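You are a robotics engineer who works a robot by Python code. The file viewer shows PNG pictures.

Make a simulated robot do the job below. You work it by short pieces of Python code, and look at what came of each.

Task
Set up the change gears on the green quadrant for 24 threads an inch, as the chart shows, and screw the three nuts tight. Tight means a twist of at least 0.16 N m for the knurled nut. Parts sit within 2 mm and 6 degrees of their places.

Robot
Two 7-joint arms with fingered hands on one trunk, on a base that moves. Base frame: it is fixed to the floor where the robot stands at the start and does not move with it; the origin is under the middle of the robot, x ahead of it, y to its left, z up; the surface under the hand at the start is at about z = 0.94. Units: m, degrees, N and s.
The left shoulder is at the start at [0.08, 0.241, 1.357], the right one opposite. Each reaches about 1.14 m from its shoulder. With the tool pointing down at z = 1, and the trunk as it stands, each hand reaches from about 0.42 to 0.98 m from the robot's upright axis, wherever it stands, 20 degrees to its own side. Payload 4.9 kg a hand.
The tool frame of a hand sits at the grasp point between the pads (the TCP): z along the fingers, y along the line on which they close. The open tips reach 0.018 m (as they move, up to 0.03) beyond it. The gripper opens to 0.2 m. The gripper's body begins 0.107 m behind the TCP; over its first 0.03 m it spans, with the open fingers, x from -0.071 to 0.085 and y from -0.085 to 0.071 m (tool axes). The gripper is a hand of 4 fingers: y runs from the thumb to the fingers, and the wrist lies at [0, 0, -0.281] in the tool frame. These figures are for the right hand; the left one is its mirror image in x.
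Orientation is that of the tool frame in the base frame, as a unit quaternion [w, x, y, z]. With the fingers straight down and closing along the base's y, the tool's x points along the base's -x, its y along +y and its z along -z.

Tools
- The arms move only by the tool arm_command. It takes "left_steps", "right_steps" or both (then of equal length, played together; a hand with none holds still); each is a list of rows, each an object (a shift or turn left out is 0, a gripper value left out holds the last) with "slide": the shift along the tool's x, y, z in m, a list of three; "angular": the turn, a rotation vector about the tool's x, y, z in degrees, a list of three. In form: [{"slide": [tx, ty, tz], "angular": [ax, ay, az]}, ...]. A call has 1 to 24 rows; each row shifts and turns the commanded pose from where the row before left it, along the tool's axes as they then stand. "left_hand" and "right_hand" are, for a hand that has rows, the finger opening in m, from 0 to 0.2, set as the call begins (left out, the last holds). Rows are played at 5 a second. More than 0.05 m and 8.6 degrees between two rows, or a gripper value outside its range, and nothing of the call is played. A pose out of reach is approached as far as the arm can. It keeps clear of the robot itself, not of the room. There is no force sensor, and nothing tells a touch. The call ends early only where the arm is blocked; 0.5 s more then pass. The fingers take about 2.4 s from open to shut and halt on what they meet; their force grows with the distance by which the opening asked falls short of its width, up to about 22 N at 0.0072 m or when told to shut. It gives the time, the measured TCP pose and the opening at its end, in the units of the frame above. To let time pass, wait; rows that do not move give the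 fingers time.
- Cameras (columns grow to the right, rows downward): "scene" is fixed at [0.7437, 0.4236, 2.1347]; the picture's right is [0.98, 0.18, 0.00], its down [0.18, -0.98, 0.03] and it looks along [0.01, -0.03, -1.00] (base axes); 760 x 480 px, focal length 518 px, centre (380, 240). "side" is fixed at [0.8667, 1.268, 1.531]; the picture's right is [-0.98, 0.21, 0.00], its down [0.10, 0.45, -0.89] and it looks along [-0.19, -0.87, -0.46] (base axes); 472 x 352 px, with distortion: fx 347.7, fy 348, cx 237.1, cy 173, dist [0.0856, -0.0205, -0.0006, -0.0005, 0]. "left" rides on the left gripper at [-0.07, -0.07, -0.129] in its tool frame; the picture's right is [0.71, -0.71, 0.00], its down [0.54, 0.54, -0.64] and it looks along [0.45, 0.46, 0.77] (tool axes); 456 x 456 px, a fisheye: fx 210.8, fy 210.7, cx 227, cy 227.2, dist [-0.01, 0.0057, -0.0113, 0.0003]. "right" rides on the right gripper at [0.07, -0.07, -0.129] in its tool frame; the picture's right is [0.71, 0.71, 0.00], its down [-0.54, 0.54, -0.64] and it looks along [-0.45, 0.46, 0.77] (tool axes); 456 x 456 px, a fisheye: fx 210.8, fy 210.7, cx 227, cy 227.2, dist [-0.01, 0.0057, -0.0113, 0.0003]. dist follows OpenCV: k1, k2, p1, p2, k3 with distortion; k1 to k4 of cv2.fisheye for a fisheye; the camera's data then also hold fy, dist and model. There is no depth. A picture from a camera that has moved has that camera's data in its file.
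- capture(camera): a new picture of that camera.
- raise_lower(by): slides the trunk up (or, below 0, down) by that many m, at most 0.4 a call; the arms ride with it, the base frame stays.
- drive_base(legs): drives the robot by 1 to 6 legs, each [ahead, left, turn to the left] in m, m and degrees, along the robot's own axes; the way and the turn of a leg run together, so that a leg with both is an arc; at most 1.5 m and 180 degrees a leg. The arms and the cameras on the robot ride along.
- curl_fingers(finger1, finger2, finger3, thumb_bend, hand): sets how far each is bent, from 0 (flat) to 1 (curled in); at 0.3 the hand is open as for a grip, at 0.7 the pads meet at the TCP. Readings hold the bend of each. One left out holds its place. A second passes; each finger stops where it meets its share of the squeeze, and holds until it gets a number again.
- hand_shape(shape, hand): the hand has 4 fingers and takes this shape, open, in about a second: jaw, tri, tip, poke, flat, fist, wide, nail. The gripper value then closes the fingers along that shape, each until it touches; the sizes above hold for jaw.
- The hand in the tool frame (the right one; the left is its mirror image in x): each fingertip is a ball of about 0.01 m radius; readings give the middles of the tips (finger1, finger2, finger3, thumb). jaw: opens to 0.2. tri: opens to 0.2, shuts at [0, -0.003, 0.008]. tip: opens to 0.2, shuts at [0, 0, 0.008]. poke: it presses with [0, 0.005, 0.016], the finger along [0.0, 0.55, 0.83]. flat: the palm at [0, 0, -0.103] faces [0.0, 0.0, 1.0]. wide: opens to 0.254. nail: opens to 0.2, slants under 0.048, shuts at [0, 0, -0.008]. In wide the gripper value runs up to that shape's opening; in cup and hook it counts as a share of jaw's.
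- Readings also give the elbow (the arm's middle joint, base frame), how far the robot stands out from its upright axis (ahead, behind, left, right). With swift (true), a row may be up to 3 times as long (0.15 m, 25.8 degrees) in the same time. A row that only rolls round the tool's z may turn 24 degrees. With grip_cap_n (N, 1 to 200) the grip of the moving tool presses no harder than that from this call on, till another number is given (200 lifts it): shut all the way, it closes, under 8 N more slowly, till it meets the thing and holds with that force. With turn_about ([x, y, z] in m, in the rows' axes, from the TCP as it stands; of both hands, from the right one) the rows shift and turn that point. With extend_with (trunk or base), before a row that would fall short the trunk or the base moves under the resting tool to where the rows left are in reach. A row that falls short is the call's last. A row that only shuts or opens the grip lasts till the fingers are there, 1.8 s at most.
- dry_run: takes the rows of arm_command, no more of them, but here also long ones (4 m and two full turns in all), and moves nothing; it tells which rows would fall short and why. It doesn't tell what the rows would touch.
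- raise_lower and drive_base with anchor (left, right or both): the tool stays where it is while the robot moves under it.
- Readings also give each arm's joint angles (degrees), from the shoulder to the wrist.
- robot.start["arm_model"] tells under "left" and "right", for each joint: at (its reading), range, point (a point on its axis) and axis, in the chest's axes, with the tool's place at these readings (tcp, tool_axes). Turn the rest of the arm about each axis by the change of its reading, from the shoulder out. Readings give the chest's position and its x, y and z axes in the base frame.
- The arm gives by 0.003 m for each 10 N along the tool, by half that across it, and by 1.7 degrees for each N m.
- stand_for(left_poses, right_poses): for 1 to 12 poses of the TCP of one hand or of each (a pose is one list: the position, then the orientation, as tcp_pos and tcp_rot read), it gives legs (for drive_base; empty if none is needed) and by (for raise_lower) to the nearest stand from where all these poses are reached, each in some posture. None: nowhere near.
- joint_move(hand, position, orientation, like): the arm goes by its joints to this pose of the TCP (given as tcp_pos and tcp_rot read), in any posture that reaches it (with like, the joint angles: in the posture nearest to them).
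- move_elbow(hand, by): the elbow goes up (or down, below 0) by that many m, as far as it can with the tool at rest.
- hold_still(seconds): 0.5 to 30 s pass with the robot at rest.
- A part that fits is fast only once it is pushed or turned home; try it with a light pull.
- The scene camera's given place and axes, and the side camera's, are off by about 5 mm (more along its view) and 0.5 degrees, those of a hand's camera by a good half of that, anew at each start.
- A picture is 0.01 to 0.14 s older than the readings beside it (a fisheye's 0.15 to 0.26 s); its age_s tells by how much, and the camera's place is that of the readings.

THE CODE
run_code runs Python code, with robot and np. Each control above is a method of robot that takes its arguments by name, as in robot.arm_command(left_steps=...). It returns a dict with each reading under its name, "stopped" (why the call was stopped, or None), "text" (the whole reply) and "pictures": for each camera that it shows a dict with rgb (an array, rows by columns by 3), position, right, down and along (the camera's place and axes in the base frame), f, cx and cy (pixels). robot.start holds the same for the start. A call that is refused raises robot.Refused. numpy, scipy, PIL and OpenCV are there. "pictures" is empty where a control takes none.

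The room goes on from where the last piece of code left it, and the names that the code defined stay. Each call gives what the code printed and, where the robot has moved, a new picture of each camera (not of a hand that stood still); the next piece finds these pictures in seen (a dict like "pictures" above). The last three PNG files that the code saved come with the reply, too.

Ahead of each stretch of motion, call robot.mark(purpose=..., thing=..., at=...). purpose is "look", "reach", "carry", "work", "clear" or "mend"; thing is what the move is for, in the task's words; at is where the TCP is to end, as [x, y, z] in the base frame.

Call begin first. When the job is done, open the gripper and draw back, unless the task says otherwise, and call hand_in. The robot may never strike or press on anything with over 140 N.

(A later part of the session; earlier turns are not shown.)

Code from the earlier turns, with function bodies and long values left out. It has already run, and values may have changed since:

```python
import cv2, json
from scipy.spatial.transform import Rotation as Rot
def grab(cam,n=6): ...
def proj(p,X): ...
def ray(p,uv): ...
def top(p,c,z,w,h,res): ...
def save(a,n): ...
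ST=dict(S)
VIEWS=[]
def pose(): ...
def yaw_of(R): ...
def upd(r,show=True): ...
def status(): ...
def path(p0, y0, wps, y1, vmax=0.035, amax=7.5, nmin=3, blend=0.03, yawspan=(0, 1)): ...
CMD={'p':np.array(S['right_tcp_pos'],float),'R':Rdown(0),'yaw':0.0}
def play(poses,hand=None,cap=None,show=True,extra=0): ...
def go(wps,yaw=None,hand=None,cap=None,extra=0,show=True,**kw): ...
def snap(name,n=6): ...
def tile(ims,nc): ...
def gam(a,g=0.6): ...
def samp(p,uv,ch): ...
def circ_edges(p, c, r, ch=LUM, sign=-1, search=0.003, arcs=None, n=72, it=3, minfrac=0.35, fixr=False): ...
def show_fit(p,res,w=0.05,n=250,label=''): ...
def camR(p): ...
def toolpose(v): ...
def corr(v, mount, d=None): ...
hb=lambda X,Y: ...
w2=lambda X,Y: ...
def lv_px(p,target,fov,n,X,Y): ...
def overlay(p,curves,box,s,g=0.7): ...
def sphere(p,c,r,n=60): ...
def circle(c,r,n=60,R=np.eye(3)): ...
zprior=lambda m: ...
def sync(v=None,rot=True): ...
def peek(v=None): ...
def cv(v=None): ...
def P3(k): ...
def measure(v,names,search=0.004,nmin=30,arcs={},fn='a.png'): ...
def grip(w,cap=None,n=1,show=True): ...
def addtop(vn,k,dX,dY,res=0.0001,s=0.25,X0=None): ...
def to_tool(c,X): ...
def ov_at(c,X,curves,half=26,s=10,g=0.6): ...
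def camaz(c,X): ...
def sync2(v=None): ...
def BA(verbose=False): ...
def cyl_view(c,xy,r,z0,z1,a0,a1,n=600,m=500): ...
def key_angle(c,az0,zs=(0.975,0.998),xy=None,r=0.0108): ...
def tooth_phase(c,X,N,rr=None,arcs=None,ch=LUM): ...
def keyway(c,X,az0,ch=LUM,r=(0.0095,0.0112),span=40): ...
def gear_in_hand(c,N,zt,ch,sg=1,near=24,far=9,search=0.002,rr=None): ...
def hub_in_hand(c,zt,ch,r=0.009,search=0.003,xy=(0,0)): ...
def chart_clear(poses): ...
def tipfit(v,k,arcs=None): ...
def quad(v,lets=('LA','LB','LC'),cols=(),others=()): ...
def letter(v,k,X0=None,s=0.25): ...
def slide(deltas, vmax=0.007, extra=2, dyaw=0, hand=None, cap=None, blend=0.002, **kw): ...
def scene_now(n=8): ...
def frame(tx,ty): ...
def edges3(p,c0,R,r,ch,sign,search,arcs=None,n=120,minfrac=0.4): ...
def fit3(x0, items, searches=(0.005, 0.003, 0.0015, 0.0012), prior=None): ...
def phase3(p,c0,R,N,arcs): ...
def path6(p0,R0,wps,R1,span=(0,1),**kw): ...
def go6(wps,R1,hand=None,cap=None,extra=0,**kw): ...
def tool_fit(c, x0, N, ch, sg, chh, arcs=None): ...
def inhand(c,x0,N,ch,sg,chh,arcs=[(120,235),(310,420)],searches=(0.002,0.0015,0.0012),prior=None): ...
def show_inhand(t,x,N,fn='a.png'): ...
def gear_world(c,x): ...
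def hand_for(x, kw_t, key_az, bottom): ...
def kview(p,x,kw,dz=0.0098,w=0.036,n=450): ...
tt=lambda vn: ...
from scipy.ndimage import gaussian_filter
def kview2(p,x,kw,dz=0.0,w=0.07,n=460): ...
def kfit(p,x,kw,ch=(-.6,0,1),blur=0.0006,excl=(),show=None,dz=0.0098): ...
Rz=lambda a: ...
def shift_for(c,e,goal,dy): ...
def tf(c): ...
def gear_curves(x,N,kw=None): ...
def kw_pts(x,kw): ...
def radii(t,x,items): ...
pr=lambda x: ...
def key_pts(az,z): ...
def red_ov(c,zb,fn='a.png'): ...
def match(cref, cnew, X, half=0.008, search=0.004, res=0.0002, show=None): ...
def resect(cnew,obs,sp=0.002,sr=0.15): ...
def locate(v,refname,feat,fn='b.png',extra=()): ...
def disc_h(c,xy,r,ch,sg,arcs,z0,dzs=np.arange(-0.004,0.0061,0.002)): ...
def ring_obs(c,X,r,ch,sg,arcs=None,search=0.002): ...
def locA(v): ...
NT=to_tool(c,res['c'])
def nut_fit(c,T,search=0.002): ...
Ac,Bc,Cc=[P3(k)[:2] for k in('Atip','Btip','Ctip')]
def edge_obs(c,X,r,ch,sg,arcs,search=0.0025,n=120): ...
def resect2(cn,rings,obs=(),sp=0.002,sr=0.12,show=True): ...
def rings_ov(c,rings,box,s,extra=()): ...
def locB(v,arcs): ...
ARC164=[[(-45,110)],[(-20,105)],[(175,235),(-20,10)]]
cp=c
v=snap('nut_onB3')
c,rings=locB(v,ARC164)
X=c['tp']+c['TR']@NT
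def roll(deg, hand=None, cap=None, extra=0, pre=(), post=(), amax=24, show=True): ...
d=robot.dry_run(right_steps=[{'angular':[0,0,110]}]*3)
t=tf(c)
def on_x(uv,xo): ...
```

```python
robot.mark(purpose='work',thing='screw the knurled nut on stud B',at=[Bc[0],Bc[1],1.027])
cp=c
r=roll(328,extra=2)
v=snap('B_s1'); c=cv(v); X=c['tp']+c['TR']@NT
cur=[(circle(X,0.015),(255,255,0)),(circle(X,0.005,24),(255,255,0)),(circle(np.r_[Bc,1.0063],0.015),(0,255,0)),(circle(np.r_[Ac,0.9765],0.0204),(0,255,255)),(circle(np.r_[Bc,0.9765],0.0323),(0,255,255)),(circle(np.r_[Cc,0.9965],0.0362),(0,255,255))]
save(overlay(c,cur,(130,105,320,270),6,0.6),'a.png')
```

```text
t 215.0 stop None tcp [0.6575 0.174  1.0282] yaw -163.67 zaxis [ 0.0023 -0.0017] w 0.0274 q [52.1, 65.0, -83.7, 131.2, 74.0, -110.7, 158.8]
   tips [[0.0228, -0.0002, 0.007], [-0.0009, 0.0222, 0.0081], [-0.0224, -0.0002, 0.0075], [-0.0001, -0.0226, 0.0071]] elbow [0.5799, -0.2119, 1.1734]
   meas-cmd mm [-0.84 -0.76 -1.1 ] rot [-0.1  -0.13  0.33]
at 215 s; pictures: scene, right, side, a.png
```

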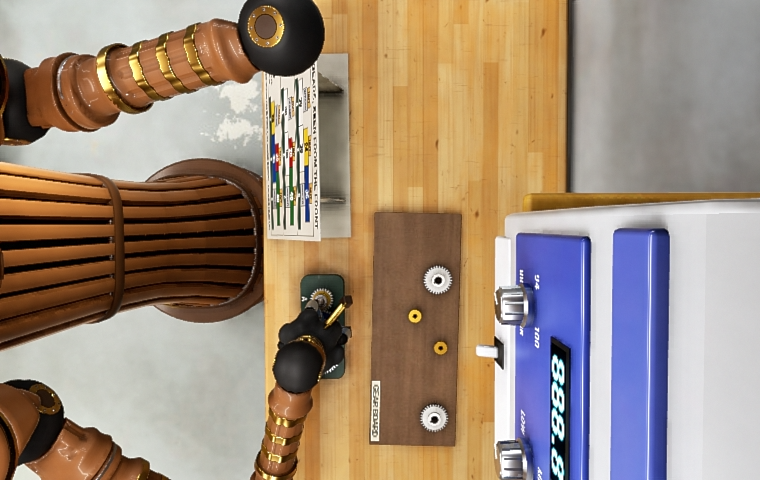

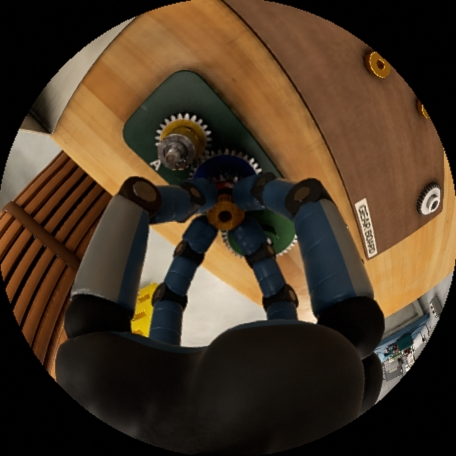

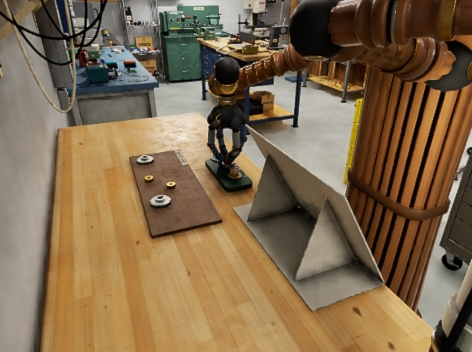

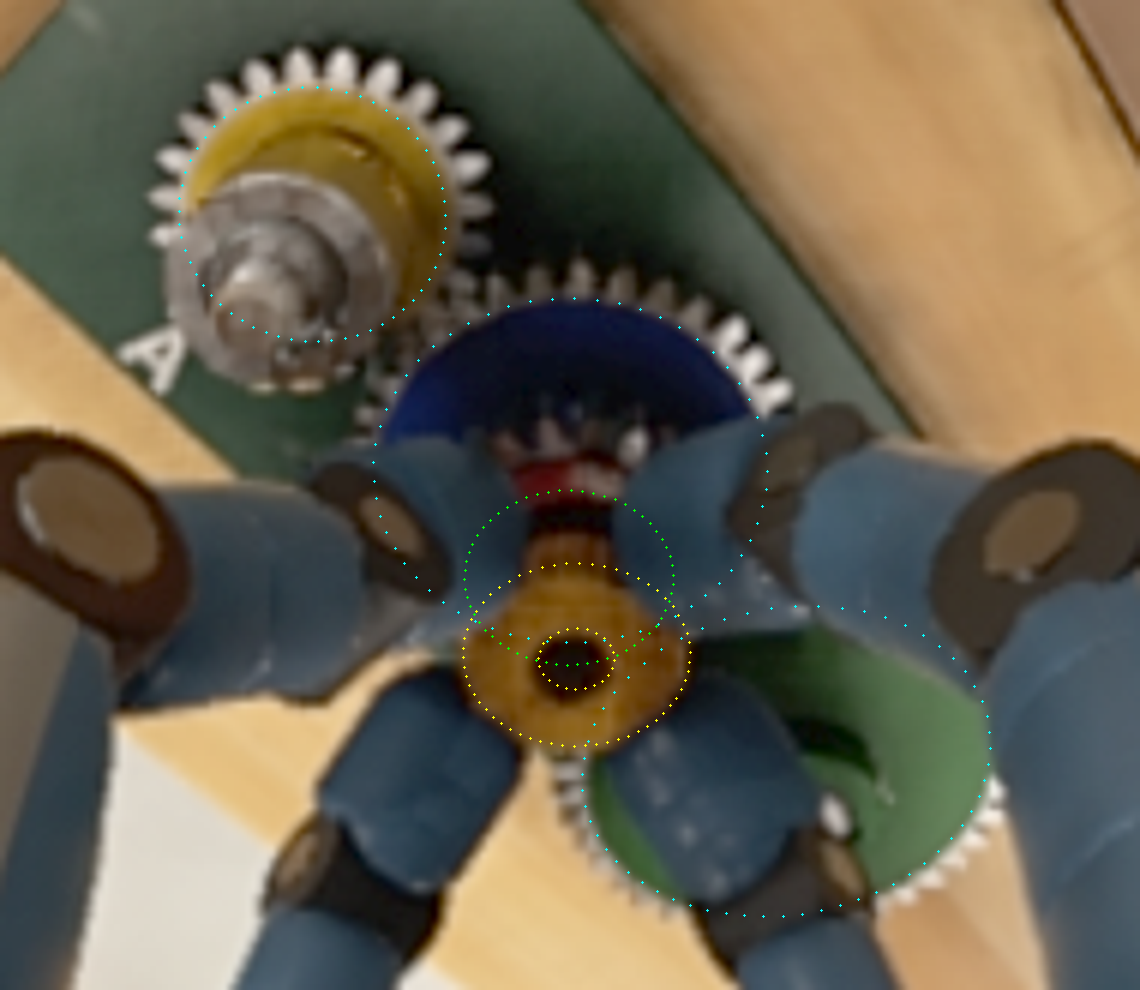

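```python
def visible_arcs(c,X,r,pad=3):
    # parts of a ring that are not hidden by the hand (mask from a free-hand template) or by nearer stacks
    pass
def hole_z(c,xy,z0):
    z=z0
    for it in range(3):
        a=circ_edges(c,np.r_[xy,z],0.005,(1,0.5,0),1,search=0.002,n=48)
        d=ray(c,proj(c,a['c'])); o=c['position']; s=((np.array(xy)-o[:2])@d[:2])/(d[:2]@d[:2]); P=o+d*s; z=P[2]
    return z,np.round((P[:2]-xy)*1e3,2),round(a['r']*1e3,2),a['n']
ARCm164=[[(-40,150)],[(5,130)],[(228,240),(270,345)]]
c,rings=locB(v,ARCm164); print(c['tp'],c['TR'][:,2])
print('after',hole_z(c,Bc,1.023)); print('before',hole_z(cp,Bc,1.025))
for nm in('nut_onB','nut_onB2'):
    w=[w for w in VIEWS if w['name']==nm][0]; cc,_=locB(w,ARC164); print(nm,hole_z(cc,Bc,1.026))
print('tooth phases',tooth_phase(c,np.r_[Bc,0.9766],36,arcs=[(10,120)]),tooth_phase(c,np.r_[Ac,0.9766],24,arcs=[(0,150)]))
save(rings_ov(c,rings,(130,105,320,270),6),'a.png')
```

```text
resect [-0.82  0.22 -0.85] [0.09 0.03 0.09] sd [0.42 0.38 0.4 ] rings [(53, -0.01, 0.18), (42, 0.14, 0.28), (25, 0.04, 0.9)]
[0.65811032 0.17329444 1.02895577] [ 3.56886392e-03  3.28112258e-04 -9.99993578e-01]
after (np.float64(1.0264265521303), array([-0.41,  0.23]), np.float64(5.47), 46)
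before (np.float64(1.0272958692732377), array([-0.1 ,  0.19]), np.float64(5.39), 41)
resect [-0.81  1.24 -0.82] [ 0.07 -0.    0.06] sd [0.43 0.44 0.46] rings [(48, -0.0, 0.25), (39, 0.08, 0.16), (15, 0.09, 0.32)]
nut_onB (np.float64(1.029561881296614), array([-0.03,  0.06]), np.float64(5.02), 45)
resect [-1.1   0.49  0.05] [0.05 0.01 0.03] sd [0.42 0.44 0.46] rings [(46, -0.02, 0.19), (40, 0.08, 0.29), (16, 0.09, 0.3)]
nut_onB2 (np.float64(1.0266850280704454), array([-0.04,  0.08]), np.float64(4.98), 42)
tooth phases (0.35, 12.7) (3.09, 37.6)
at 215 s; pictures: a.png
```

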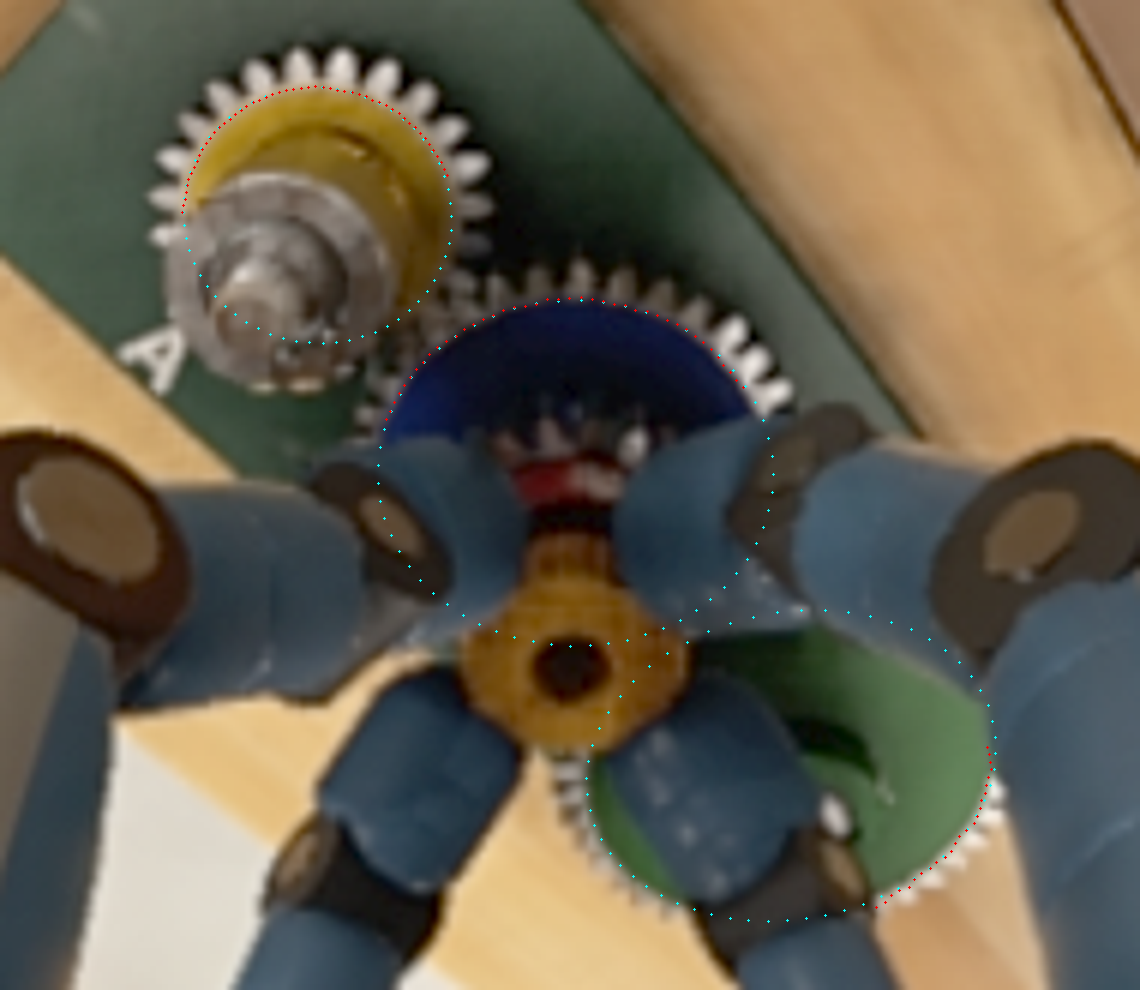

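```python
r=roll(-326,hand=0.040,pre=(0,),extra=2)
v=snap('B_r1'); c,rings=locB(v,ARC164); print(c['tp'],c['TR'][:,2],(c['tp'][:2]-Bc)*1e3)
z,*rest=hole_z(c,Bc,1.025); print(z,rest)
X=np.r_[Bc,z]
save(rings_ov(c,rings,(170,150,280,250),9,[(circle(X,0.015),(255,255,0)),(circle(X,0.005,24),(255,255,0)),(circle(np.r_[Bc,1.0063],0.015),(0,255,0))]),'a.png')
```

```text
t 219.8 stop None tcp [0.6593 0.1744 1.0265] yaw 162.28 zaxis [0.0006 0.004 ] w 0.0406 q [51.8, 91.1, -98.3, 131.1, 85.0, -82.8, -162.3]
   tips [[0.0288, -0.0003, 0.0087], [-0.0005, 0.0299, 0.0082], [-0.0299, 0.0, 0.0098], [-0.0001, -0.03, 0.0081]] elbow [0.6104, -0.236, 1.3619]
   meas-cmd mm [ 0.96 -0.36 -2.8 ] rot [ 0.23 -0.04  0.28]
resect [ 0.7  -0.07  1.04] [-0.05 -0.01 -0.14] sd [0.41 0.44 0.44] rings [(49, -0.17, 0.21), (33, 0.16, 0.15), (14, -0.01, 0.31)]
[0.65942794 0.17420864 1.02777007] [ 6.86983855e-04  1.41598723e-04 -9.99999754e-01] [1.04823238 0.77522826]
1.0257298409046052 [array([ 0.01, -0.02]), np.float64(5.0), 48]
at 220 s; pictures: scene, right, side, a.png
```

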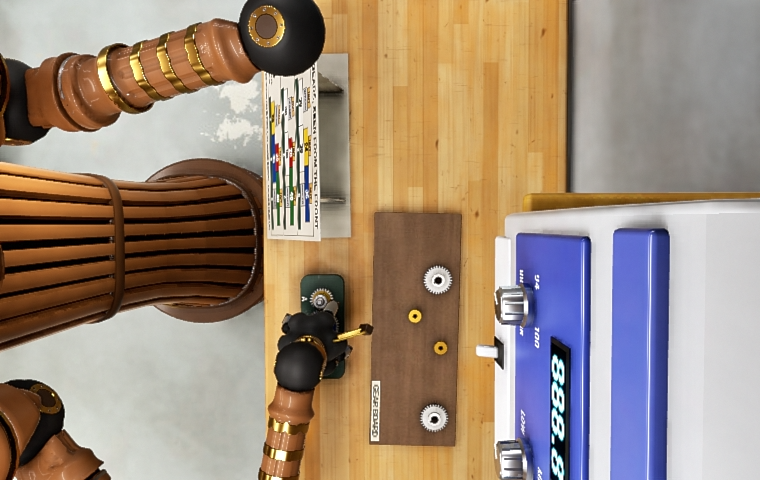

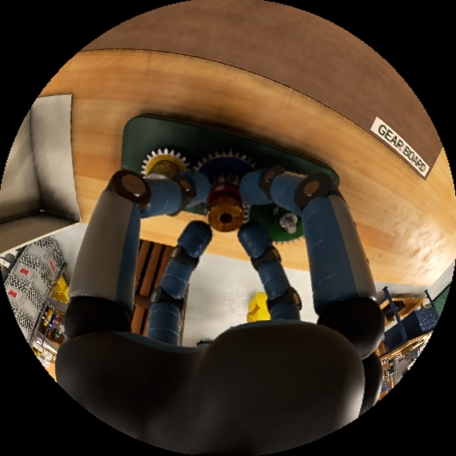

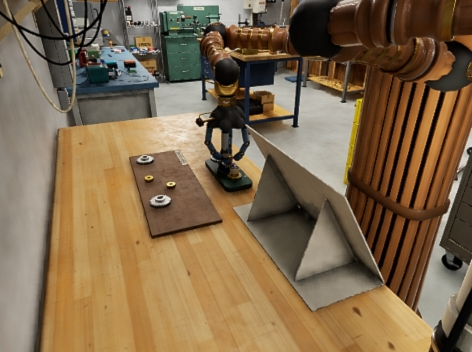

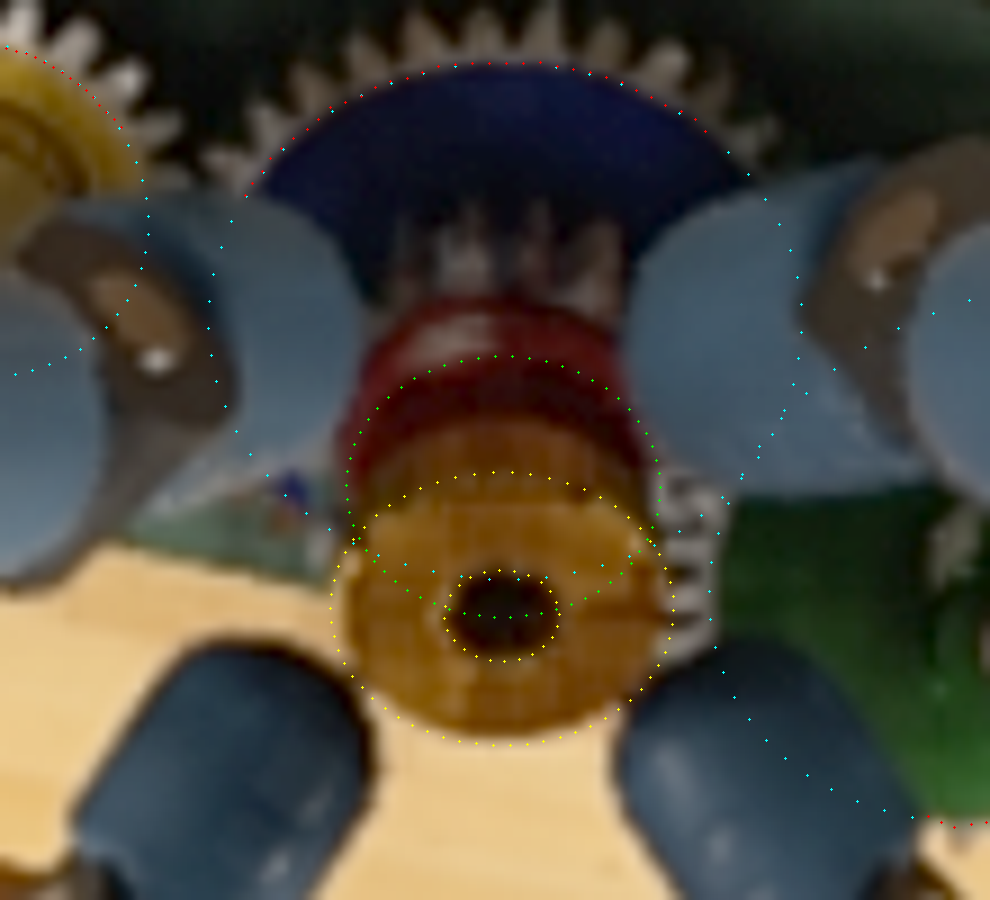

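```python
def nudge_grip(d,cap):
    # small world shift, then shut
    p=CMD['p'].copy()
    if np.linalg.norm(d)>0: play([(p+np.array(d),CMD['R'].copy())],hand=0.0,cap=cap,show=False)
    return grip(0.0,cap,n=1,show=False)
nudge_grip([-0.0006,-0.0005,0.0],12); print(ST['right_width'],ST['time'])
r=roll(312,pre=(0.0005,))
r=roll(-300,hand=0.040,pre=(0.0008,))
grip(0.0,12,n=1,show=False); print(ST['right_width'],ST['time'])
r=roll(300,pre=(0.0005,))
r=roll(-300,hand=0.040,pre=(0.0008,),extra=2)
v=snap('B_r3'); c,rings=locB(v,[[(-45,100)],[(-20,70)],[(175,225)]]); print(c['tp'],c['TR'][:,2],(c['tp'][:2]-Bc)*1e3)
z,*rest=hole_z(c,Bc,1.023); print(z,rest)
X=np.r_[Bc,z]
save(rings_ov(c,rings,(140,135,310,265),6,[(circle(X,0.015),(255,255,0)),(circle(X,0.005,24),(255,255,0)),(circle(np.r_[Bc,1.0063],0.015),(0,255,0))]),'a.png')
```

```text
0.0258 222.0
t 225.9 stop None tcp [0.6599 0.1721 1.0248] yaw -150.34 zaxis [ 0.0005 -0.0019] w 0.0249 q [53.0, 77.1, -90.8, 131.3, 79.4, -97.8, 148.3]
   tips [[0.0223, -0.0004, 0.0073], [0.0002, 0.0219, 0.0088], [-0.0222, -0.001, 0.0085], [-0.0001, -0.0228, 0.008]] elbow [0.5959, -0.2373, 1.2605]
   meas-cmd mm [ 2.16 -2.16 -4.  ] rot [-0.11 -0.03 -0.34]
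t 230.4 stop None tcp [0.6589 0.1733 1.0269] yaw 150.34 zaxis [0.003  0.0034] w 0.0397 q [51.8, 92.5, -98.8, 131.3, 85.8, -81.4, -150.3]
   tips [[0.0293, -0.0003, 0.0079], [0.0001, 0.0303, 0.0085], [-0.0306, 0.0, 0.0087], [-0.0002, -0.0292, 0.0075]] elbow [0.6134, -0.2371, 1.3757]
   meas-cmd mm [ 1.16 -0.96 -1.1 ] rot [ 0.19 -0.17  0.34]
0.0274 232.2
t 236.0 stop None tcp [0.6589 0.1721 1.0255] yaw -150.09 zaxis [0.0102 0.0006] w 0.0259 q [52.8, 80.5, -92.4, 131.5, 80.7, -94.3, 148.9]
   tips [[0.0214, 0.0003, 0.0078], [0.0004, 0.0229, 0.0083], [-0.0227, 0.0001, 0.0065], [0.0, -0.0218, 0.0086]] elbow [0.6033, -0.2409, 1.2838]
   meas-cmd mm [ 1.16 -2.16 -2.  ] rot [ 0.04 -0.58 -0.09]
t 241.3 stop None tcp [0.6589 0.1721 1.0252] yaw 149.87 zaxis [ 0.0019 -0.0005] w 0.0406 q [51.6, 93.3, -99.2, 131.3, 86.0, -80.8, -149.7]
   tips [[0.0291, -0.0002, 0.0083], [-0.0003, 0.0303, 0.0088], [-0.028, -0.0003, 0.0084], [0.0004, -0.0304, 0.0085]] elbow [0.6106, -0.2344, 1.3767]
   meas-cmd mm [ 1.16 -2.16 -1.5 ] rot [-0.03 -0.11 -0.13]
resect [-0.61  1.44  0.02] [0.04 0.   0.05] sd [0.41 0.46 0.46] rings [(37, 0.01, 0.17), (30, 0.01, 0.19), (17, 0.02, 0.21)]
[0.65799105 0.17365216 1.02513535] [ 5.86399733e-04  1.05675995e-03 -9.99999270e-01] [-0.38866023  0.21875772]
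1.0221981723928986 [array([ 0.  , -0.01]), np.float64(5.19), 33]
at 241 s; pictures: scene, right, side, a.png
```

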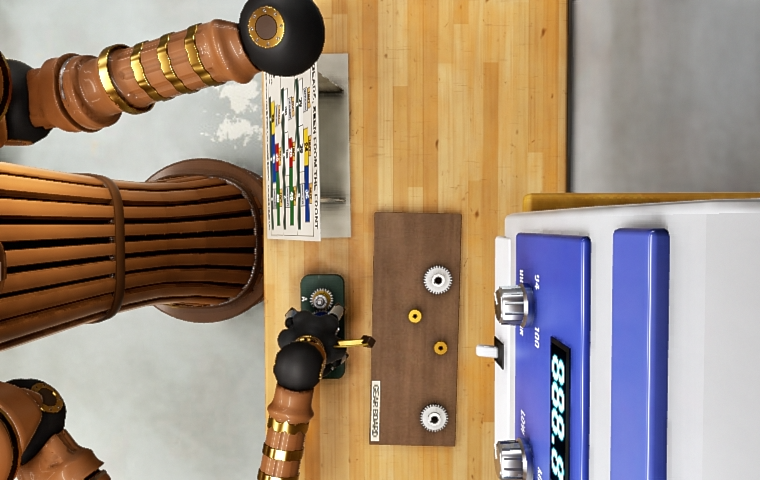

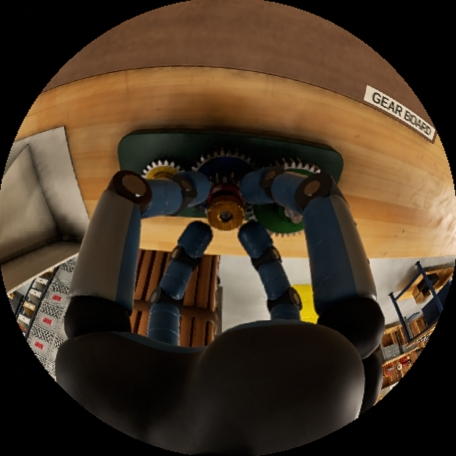

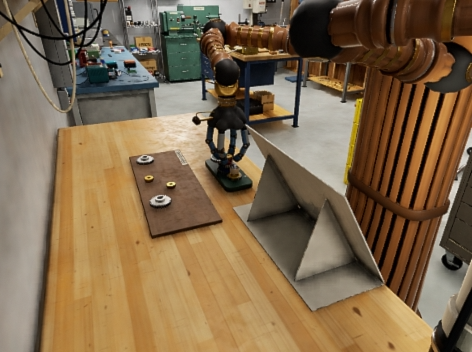

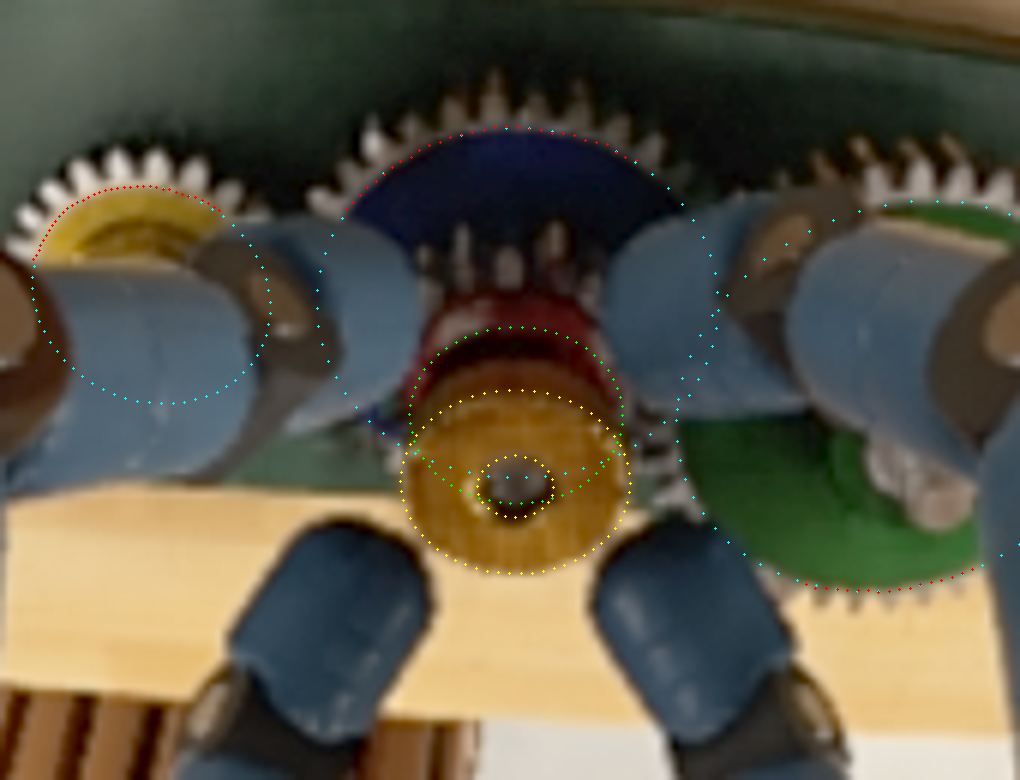

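```python
def face(c,X,w=0.034,res=0.0001):
    im=top(c,X,X[2],w,w,res).astype(np.float32); g=im@np.array([0.55,0.45,0]); g=np.log(g+5)
    n=g.shape[0]; yy,xx=np.mgrid[:n,:n]; rr=np.hypot(xx-n/2+.5,yy-n/2+.5)*res; m=((rr>0.0068)&(rr<0.0132)).astype(np.float32)
    lo=gaussian_filter(g*m,0.002/res)/(gaussian_filter(m,0.002/res)+1e-6); return (g-lo)*m,m,im
def rot_match(f0,m,f1):
    n=f0.shape[0]; sc=[]
    for a in range(0,360,2):
        M=cv2.getRotationMatrix2D((n/2-.5,n/2-.5),a,1); g=cv2.warpAffine(f0.astype(np.float32),M,(n,n)); sc.append((g*f1).sum()/np.sqrt((g*g).sum()*(f1*f1).sum()))
    sc=np.array(sc); pk=[i for i in range(len(sc)) if sc[i]>sc[i-1] and sc[i]>=sc[(i+1)%len(sc)]]; pk.sort(key=lambda i:-sc[i])
    return [(2*i,round(float(sc[i]),2)) for i in pk[:4]]
cB3=c; zB3=z
w=[w for w in VIEWS if w['name']=='B_r1'][0]; cB1,_=locB(w,ARC164)
f1,m,i1=face(cB1,np.r_[Bc,1.0257]); f3,m,i3=face(cB3,np.r_[Bc,zB3])
print(rot_match(f1,m,f3))
vv=grab('right',24); cc=dict(cB3); cc['rgb']=vv['rgb']; f3b,_,i3b=face(cc,np.r_[Bc,zB3]); print(rot_match(f3,m,f3b))
sh=lambda f:np.stack([np.clip(128+f*700,0,255)]*3,-1).astype(np.uint8)
save(tile([gam(i1.astype(np.uint8)),gam(i3.astype(np.uint8)),gam(i3b.astype(np.uint8)),sh(f1),sh(f3),sh(f3b)],3),'a.png')
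```

```text
resect [ 0.7  -0.07  1.04] [-0.05 -0.01 -0.14] sd [0.41 0.44 0.44] rings [(49, -0.17, 0.21), (33, 0.16, 0.15), (14, -0.01, 0.31)]
[(152, 0.24), (50, 0.13), (94, 0.13), (78, 0.1)]
[(0, 1.0), (34, 0.2), (326, 0.2), (112, 0.11)]
at 241 s; pictures: a.png
```

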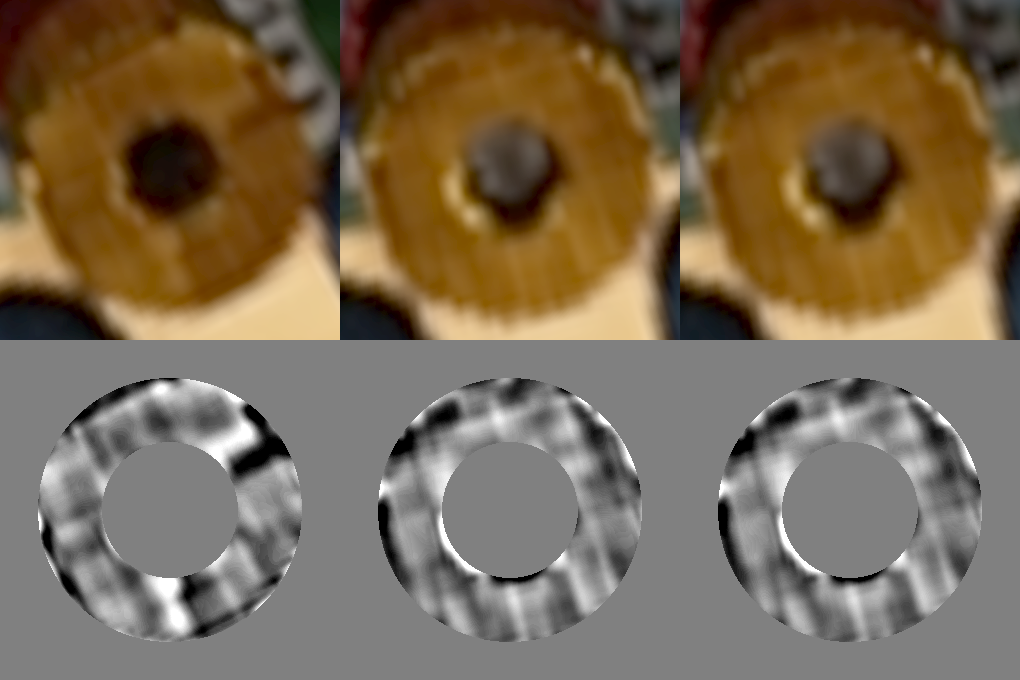

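```python
def rim_z(c,xy,z0,half=28,ch=(0,0.3,0.7),sg=1):
    az=camaz(c,np.r_[xy,z0])+180; z=z0
    for it in range(3):
        uv=edges3(c,np.r_[xy,z],np.eye(3),0.015,ch,sg,0.002,[(az-half,az+half)],180); d=ray(c,uv); o=c['position']
        zs=np.linspace(z-0.004,z+0.004,161); e=[np.median(np.linalg.norm((o+d*((q-o[2])/d[:,2])[:,None])[:,:2]-xy,axis=1))-0.015 for q in zs]
        z=zs[np.argmin(np.abs(e))]
    return round(float(z),5),len(uv)
print('r1',rim_z(cB1,Bc,1.0257),'r3',rim_z(cB3,Bc,1.022))
ARC150=[[(-45,100)],[(-20,70)],[(175,225)]]
p=CMD['p'].copy()
grip(0.0,200,n=1,show=False); print(ST['right_width'],ST['time'])
r=roll(300,pre=(0.0008,),extra=1)
v=snap('B_s4'); print(ST['right_fingertips'])
r=roll(-300,hand=0.040,pre=(0.0008,),extra=2)
v=snap('B_r4'); c,rings=locB(v,ARC150); print(c['tp'],c['TR'][:,2],(c['tp'][:2]-Bc)*1e3)
z,*rest=hole_z(c,Bc,1.021); print(z,rest,rim_z(c,Bc,1.021)); cB4=c
X=np.r_[Bc,rim_z(c,Bc,1.021)[0]]
save(rings_ov(c,rings,(170,150,280,250),8,[(circle(X,0.015),(255,255,0)),(circle(np.r_[Bc,1.0063],0.015),(0,255,0))]),'a.png')
```

```text
r1 (1.02495, 28) r3 (1.02255, 28)
0.0256 242.4
t 246.2 stop None tcp [0.6589 0.1733 1.0236] yaw -150.34 zaxis [0. 0.] w 0.0257 q [52.8, 79.2, -91.9, 131.2, 80.4, -95.5, 148.8]
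   tips [[0.0206, 0.0004, 0.0067], [-0.0015, 0.0221, 0.0063], [-0.0222, -0.001, 0.0068], [0.0004, -0.0206, 0.0079]] elbow [0.6037, -0.2387, 1.2733]
   meas-cmd mm [ 1.16 -0.96 -2.3 ] rot [ 0.    0.   -0.34]
[[0.0206, 0.0004, 0.0067], [-0.0015, 0.0221, 0.0063], [-0.0222, -0.001, 0.0068], [0.0004, -0.0206, 0.0079]]
t 250.9 stop None tcp [0.6601 0.1746 1.0229] yaw 150.09 zaxis [0.0063 0.0004] w 0.0402 q [51.5, 93.7, -99.1, 131.3, 86.2, -80.6, -149.8]
   tips [[0.0306, 0.0001, 0.0082], [0.0001, 0.0297, 0.0089], [-0.03, 0.0012, 0.0082], [0.0001, -0.0288, 0.0079]] elbow [0.6124, -0.2348, 1.3766]
   meas-cmd mm [ 2.36  0.34 -2.2 ] rot [ 0.02 -0.36  0.09]
resect [-1.5   0.69 -0.42] [0.05 0.01 0.06] sd [0.41 0.46 0.47] rings [(35, 0.07, 0.2), (30, -0.04, 0.34), (17, 0.09, 0.21)]
[0.65844308 0.17461735 1.02318142] [ 5.00368386e-03  9.49319899e-04 -9.99987031e-01] [0.06336868 1.18394609]
1.0210109214190908 [array([-0.08,  0.28]), np.float64(5.36), 39] (1.02085, 28)
at 251 s; pictures: scene, side, a.png
```

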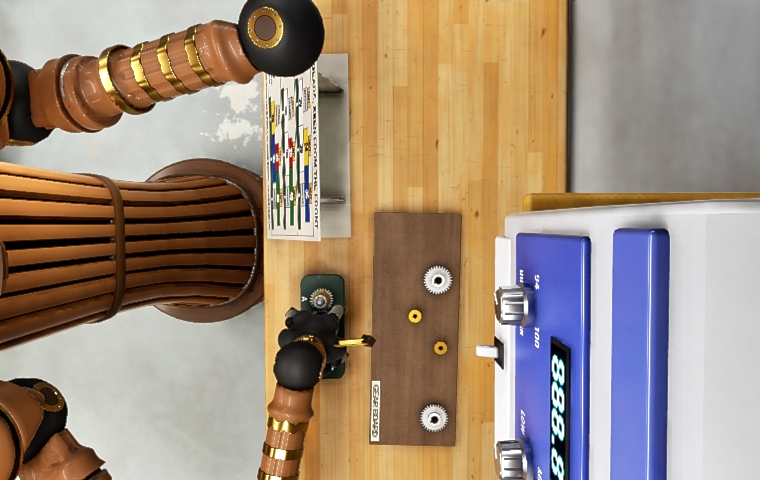

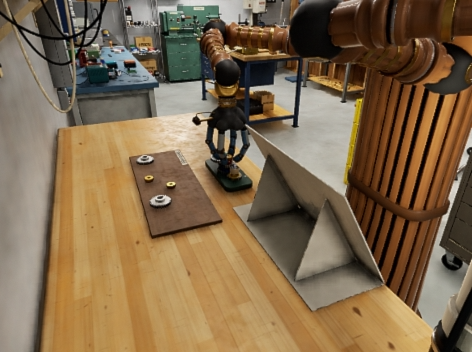

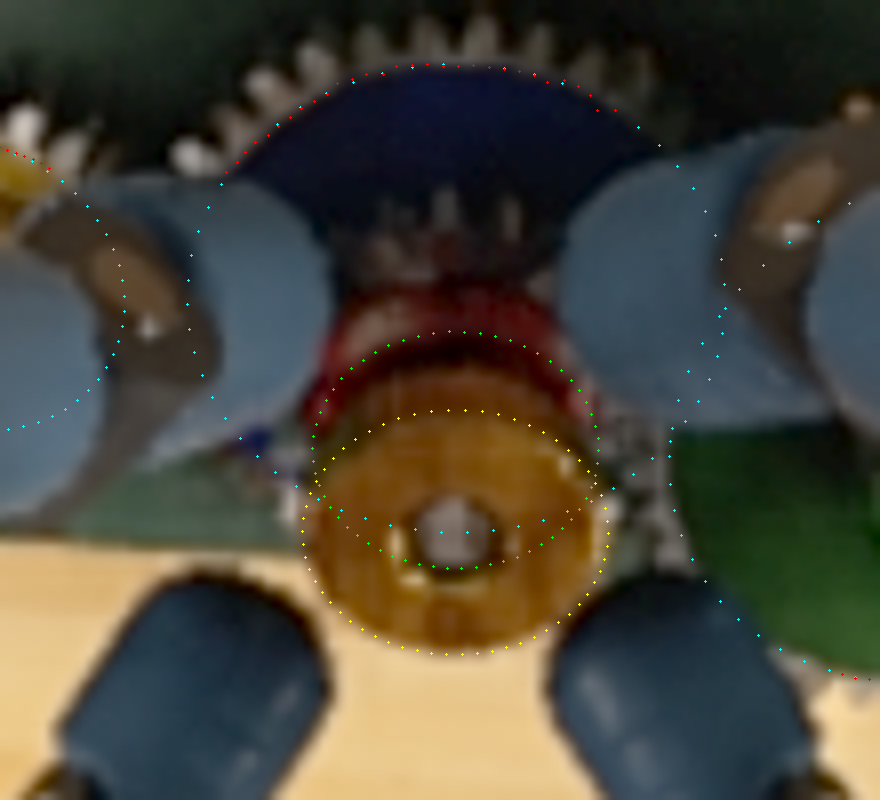

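```python
nudge_grip([0,-0.0006,0.0],200); print(ST['right_width'],ST['time'])
r=roll(300,extra=1)
v=snap('B_s5'); print(ST['right_fingertips'])
ARCm150=[[(-40,150)],[(15,130)],[(280,355)]]
for nm in('B_s4','B_s5'):
    w=[w for w in VIEWS if w['name']==nm][0]; cc,rings=locB(w,ARCm150); print(nm,cc['tp'],yaw_of(cc['TR']),hole_z(cc,Bc,1.021),tooth_phase(cc,np.r_[Bc,0.9766],36,arcs=[(20,120)]),tooth_phase(cc,np.r_[Ac,0.9766],24,arcs=[(0,150)]))
ims=[overlay(cv(w),[],(150,110,300,260),5,0.6) for w in VIEWS[-3::2]]
save(tile(ims,2),'a.png')
```

```text
0.0239 252.7
t 256.4 stop None tcp [0.6653 0.1727 1.0222] yaw -150.68 zaxis [0.0115 0.0113] w 0.0233 q [53.3, 80.1, -92.1, 131.3, 80.2, -94.2, 148.7]
   tips [[0.0148, 0.0021, 0.0051], [0.0068, 0.0142, 0.0046], [-0.0138, 0.0159, 0.0026], [-0.0005, -0.0237, 0.0085]] elbow [0.5982, -0.241, 1.2761]
   meas-cmd mm [ 7.56 -0.96 -2.9 ] rot [ 0.65 -0.66 -0.68]
[[0.0148, 0.0021, 0.0051], [0.0068, 0.0142, 0.0046], [-0.0138, 0.0159, 0.0026], [-0.0005, -0.0237, 0.0085]]
resect [0.47 1.62 2.19] [0.01 0.01 0.11] sd [0.45 0.38 0.53] rings [(58, 1.17, 1.1), (39, -0.01, 0.17), (15, 0.05, 1.14)]
B_s4 [0.65903926 0.17425416 1.02540803] -150.2349206692106 (np.float64(1.0225491822789752), array([-0.4 ,  0.12]), np.float64(5.48), 41) (8.13, 5.4) (13.68, 30.2)
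resect [-0.16 -0.33 -0.47] [0.02 0.01 0.05] sd [0.41 0.38 0.56] rings [(57, 0.06, 0.19), (38, 0.04, 0.17), (11, 0.84, 1.51)]
B_s5 [0.66532979 0.17253566 1.02284615] -150.4279629242439 (np.float64(1.0208003678776703), array([-0.66,  0.23]), np.float64(5.28), 36) (0.22, 6.8) (3.2, 46.4)
at 256 s; pictures: scene, right, side, a.png
```

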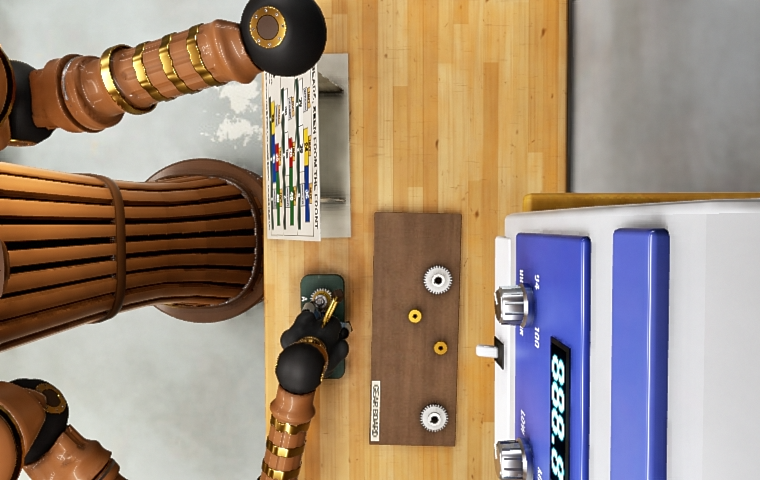

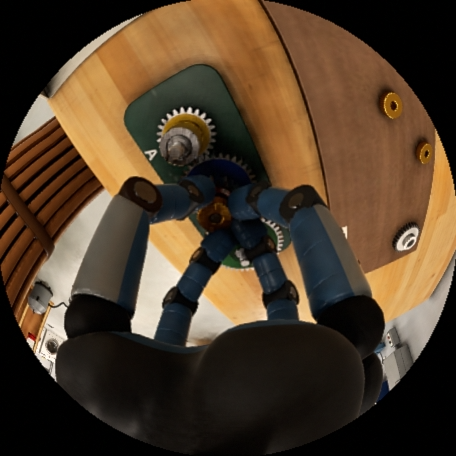

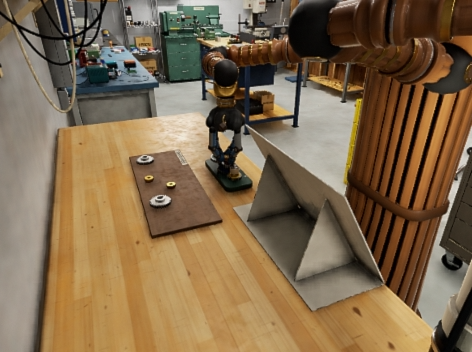

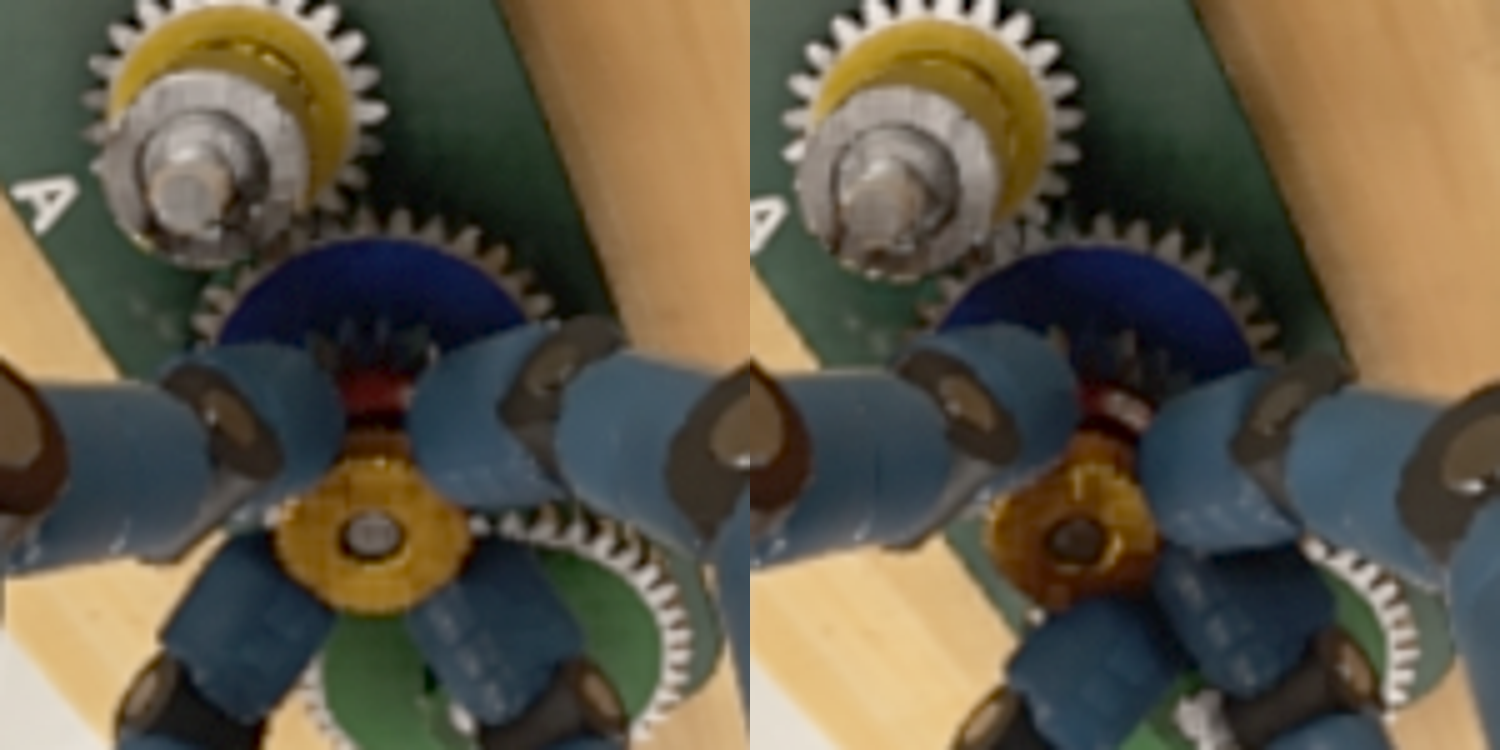

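```python
robot.mark(purpose='clear',thing='knurled nut on stud B',at=[Bc[0],Bc[1],1.06])
r=grip(0.042,None,n=1)
p=CMD['p'].copy(); R0=CMD['R'].copy()
r=play([(p+np.array([0,0,dz]),R0) for dz in (0.003,0.010,0.018,0.022)],extra=2)
v=snap('B_done'); c=cv(v)
c,rings=locB(v,[[(-40,150)],[(15,130)],[(280,355)]]); print(c['tp'],hole_z(c,Bc,1.0205),rim_z(c,Bc,1.0205))
X=np.r_[Bc,1.0200]
save(rings_ov(c,rings,(150,90,300,260),6,[(circle(X,0.015),(255,255,0)),(circle(X,0.005,20),(255,255,0)),(circle(np.r_[Bc,1.0063],0.015),(0,255,0))]),'a.png')
```

```text
t 257.9 stop None tcp [0.6582 0.1745 1.0236] yaw -150.20 zaxis [0.0028 0.0049] w 0.0424 q [53.0, 80.2, -92.1, 131.5, 80.8, -94.5, 148.9]
   tips [[0.0306, -0.0002, 0.0083], [-0.0003, 0.0308, 0.0071], [-0.0302, 0.001, 0.008], [-0.0006, -0.0311, 0.0084]] elbow [0.6036, -0.2407, 1.2744]
t 259.2 stop None tcp [0.6584 0.173  1.0436] yaw -150.09 zaxis [0.0023 0.0068] w 0.0421 q [52.8, 81.3, -89.5, 131.7, 83.4, -95.7, 149.0]
   tips [[0.0306, -0.0002, 0.0083], [-0.0003, 0.0308, 0.0071], [-0.0311, -0.0001, 0.008], [-0.0006, -0.0311, 0.0084]] elbow [0.5993, -0.2401, 1.2877]
   meas-cmd mm [ 0.66 -0.66 -3.5 ] rot [ 0.39 -0.13 -0.09]
resect [0.06 1.23 1.4 ] [0.03 0.01 0.03] sd [0.44 0.4  0.5 ] rings [(63, -0.01, 0.17), (39, 0.08, 0.21), (16, 0.06, 0.85)]
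[0.65906897 0.17280296 1.04492489] (np.float64(1.020756690739451), array([-0.56,  0.16]), np.float64(5.61), 44) (1.0195, 12)
at 259 s; pictures: scene, right, side, a.png
```

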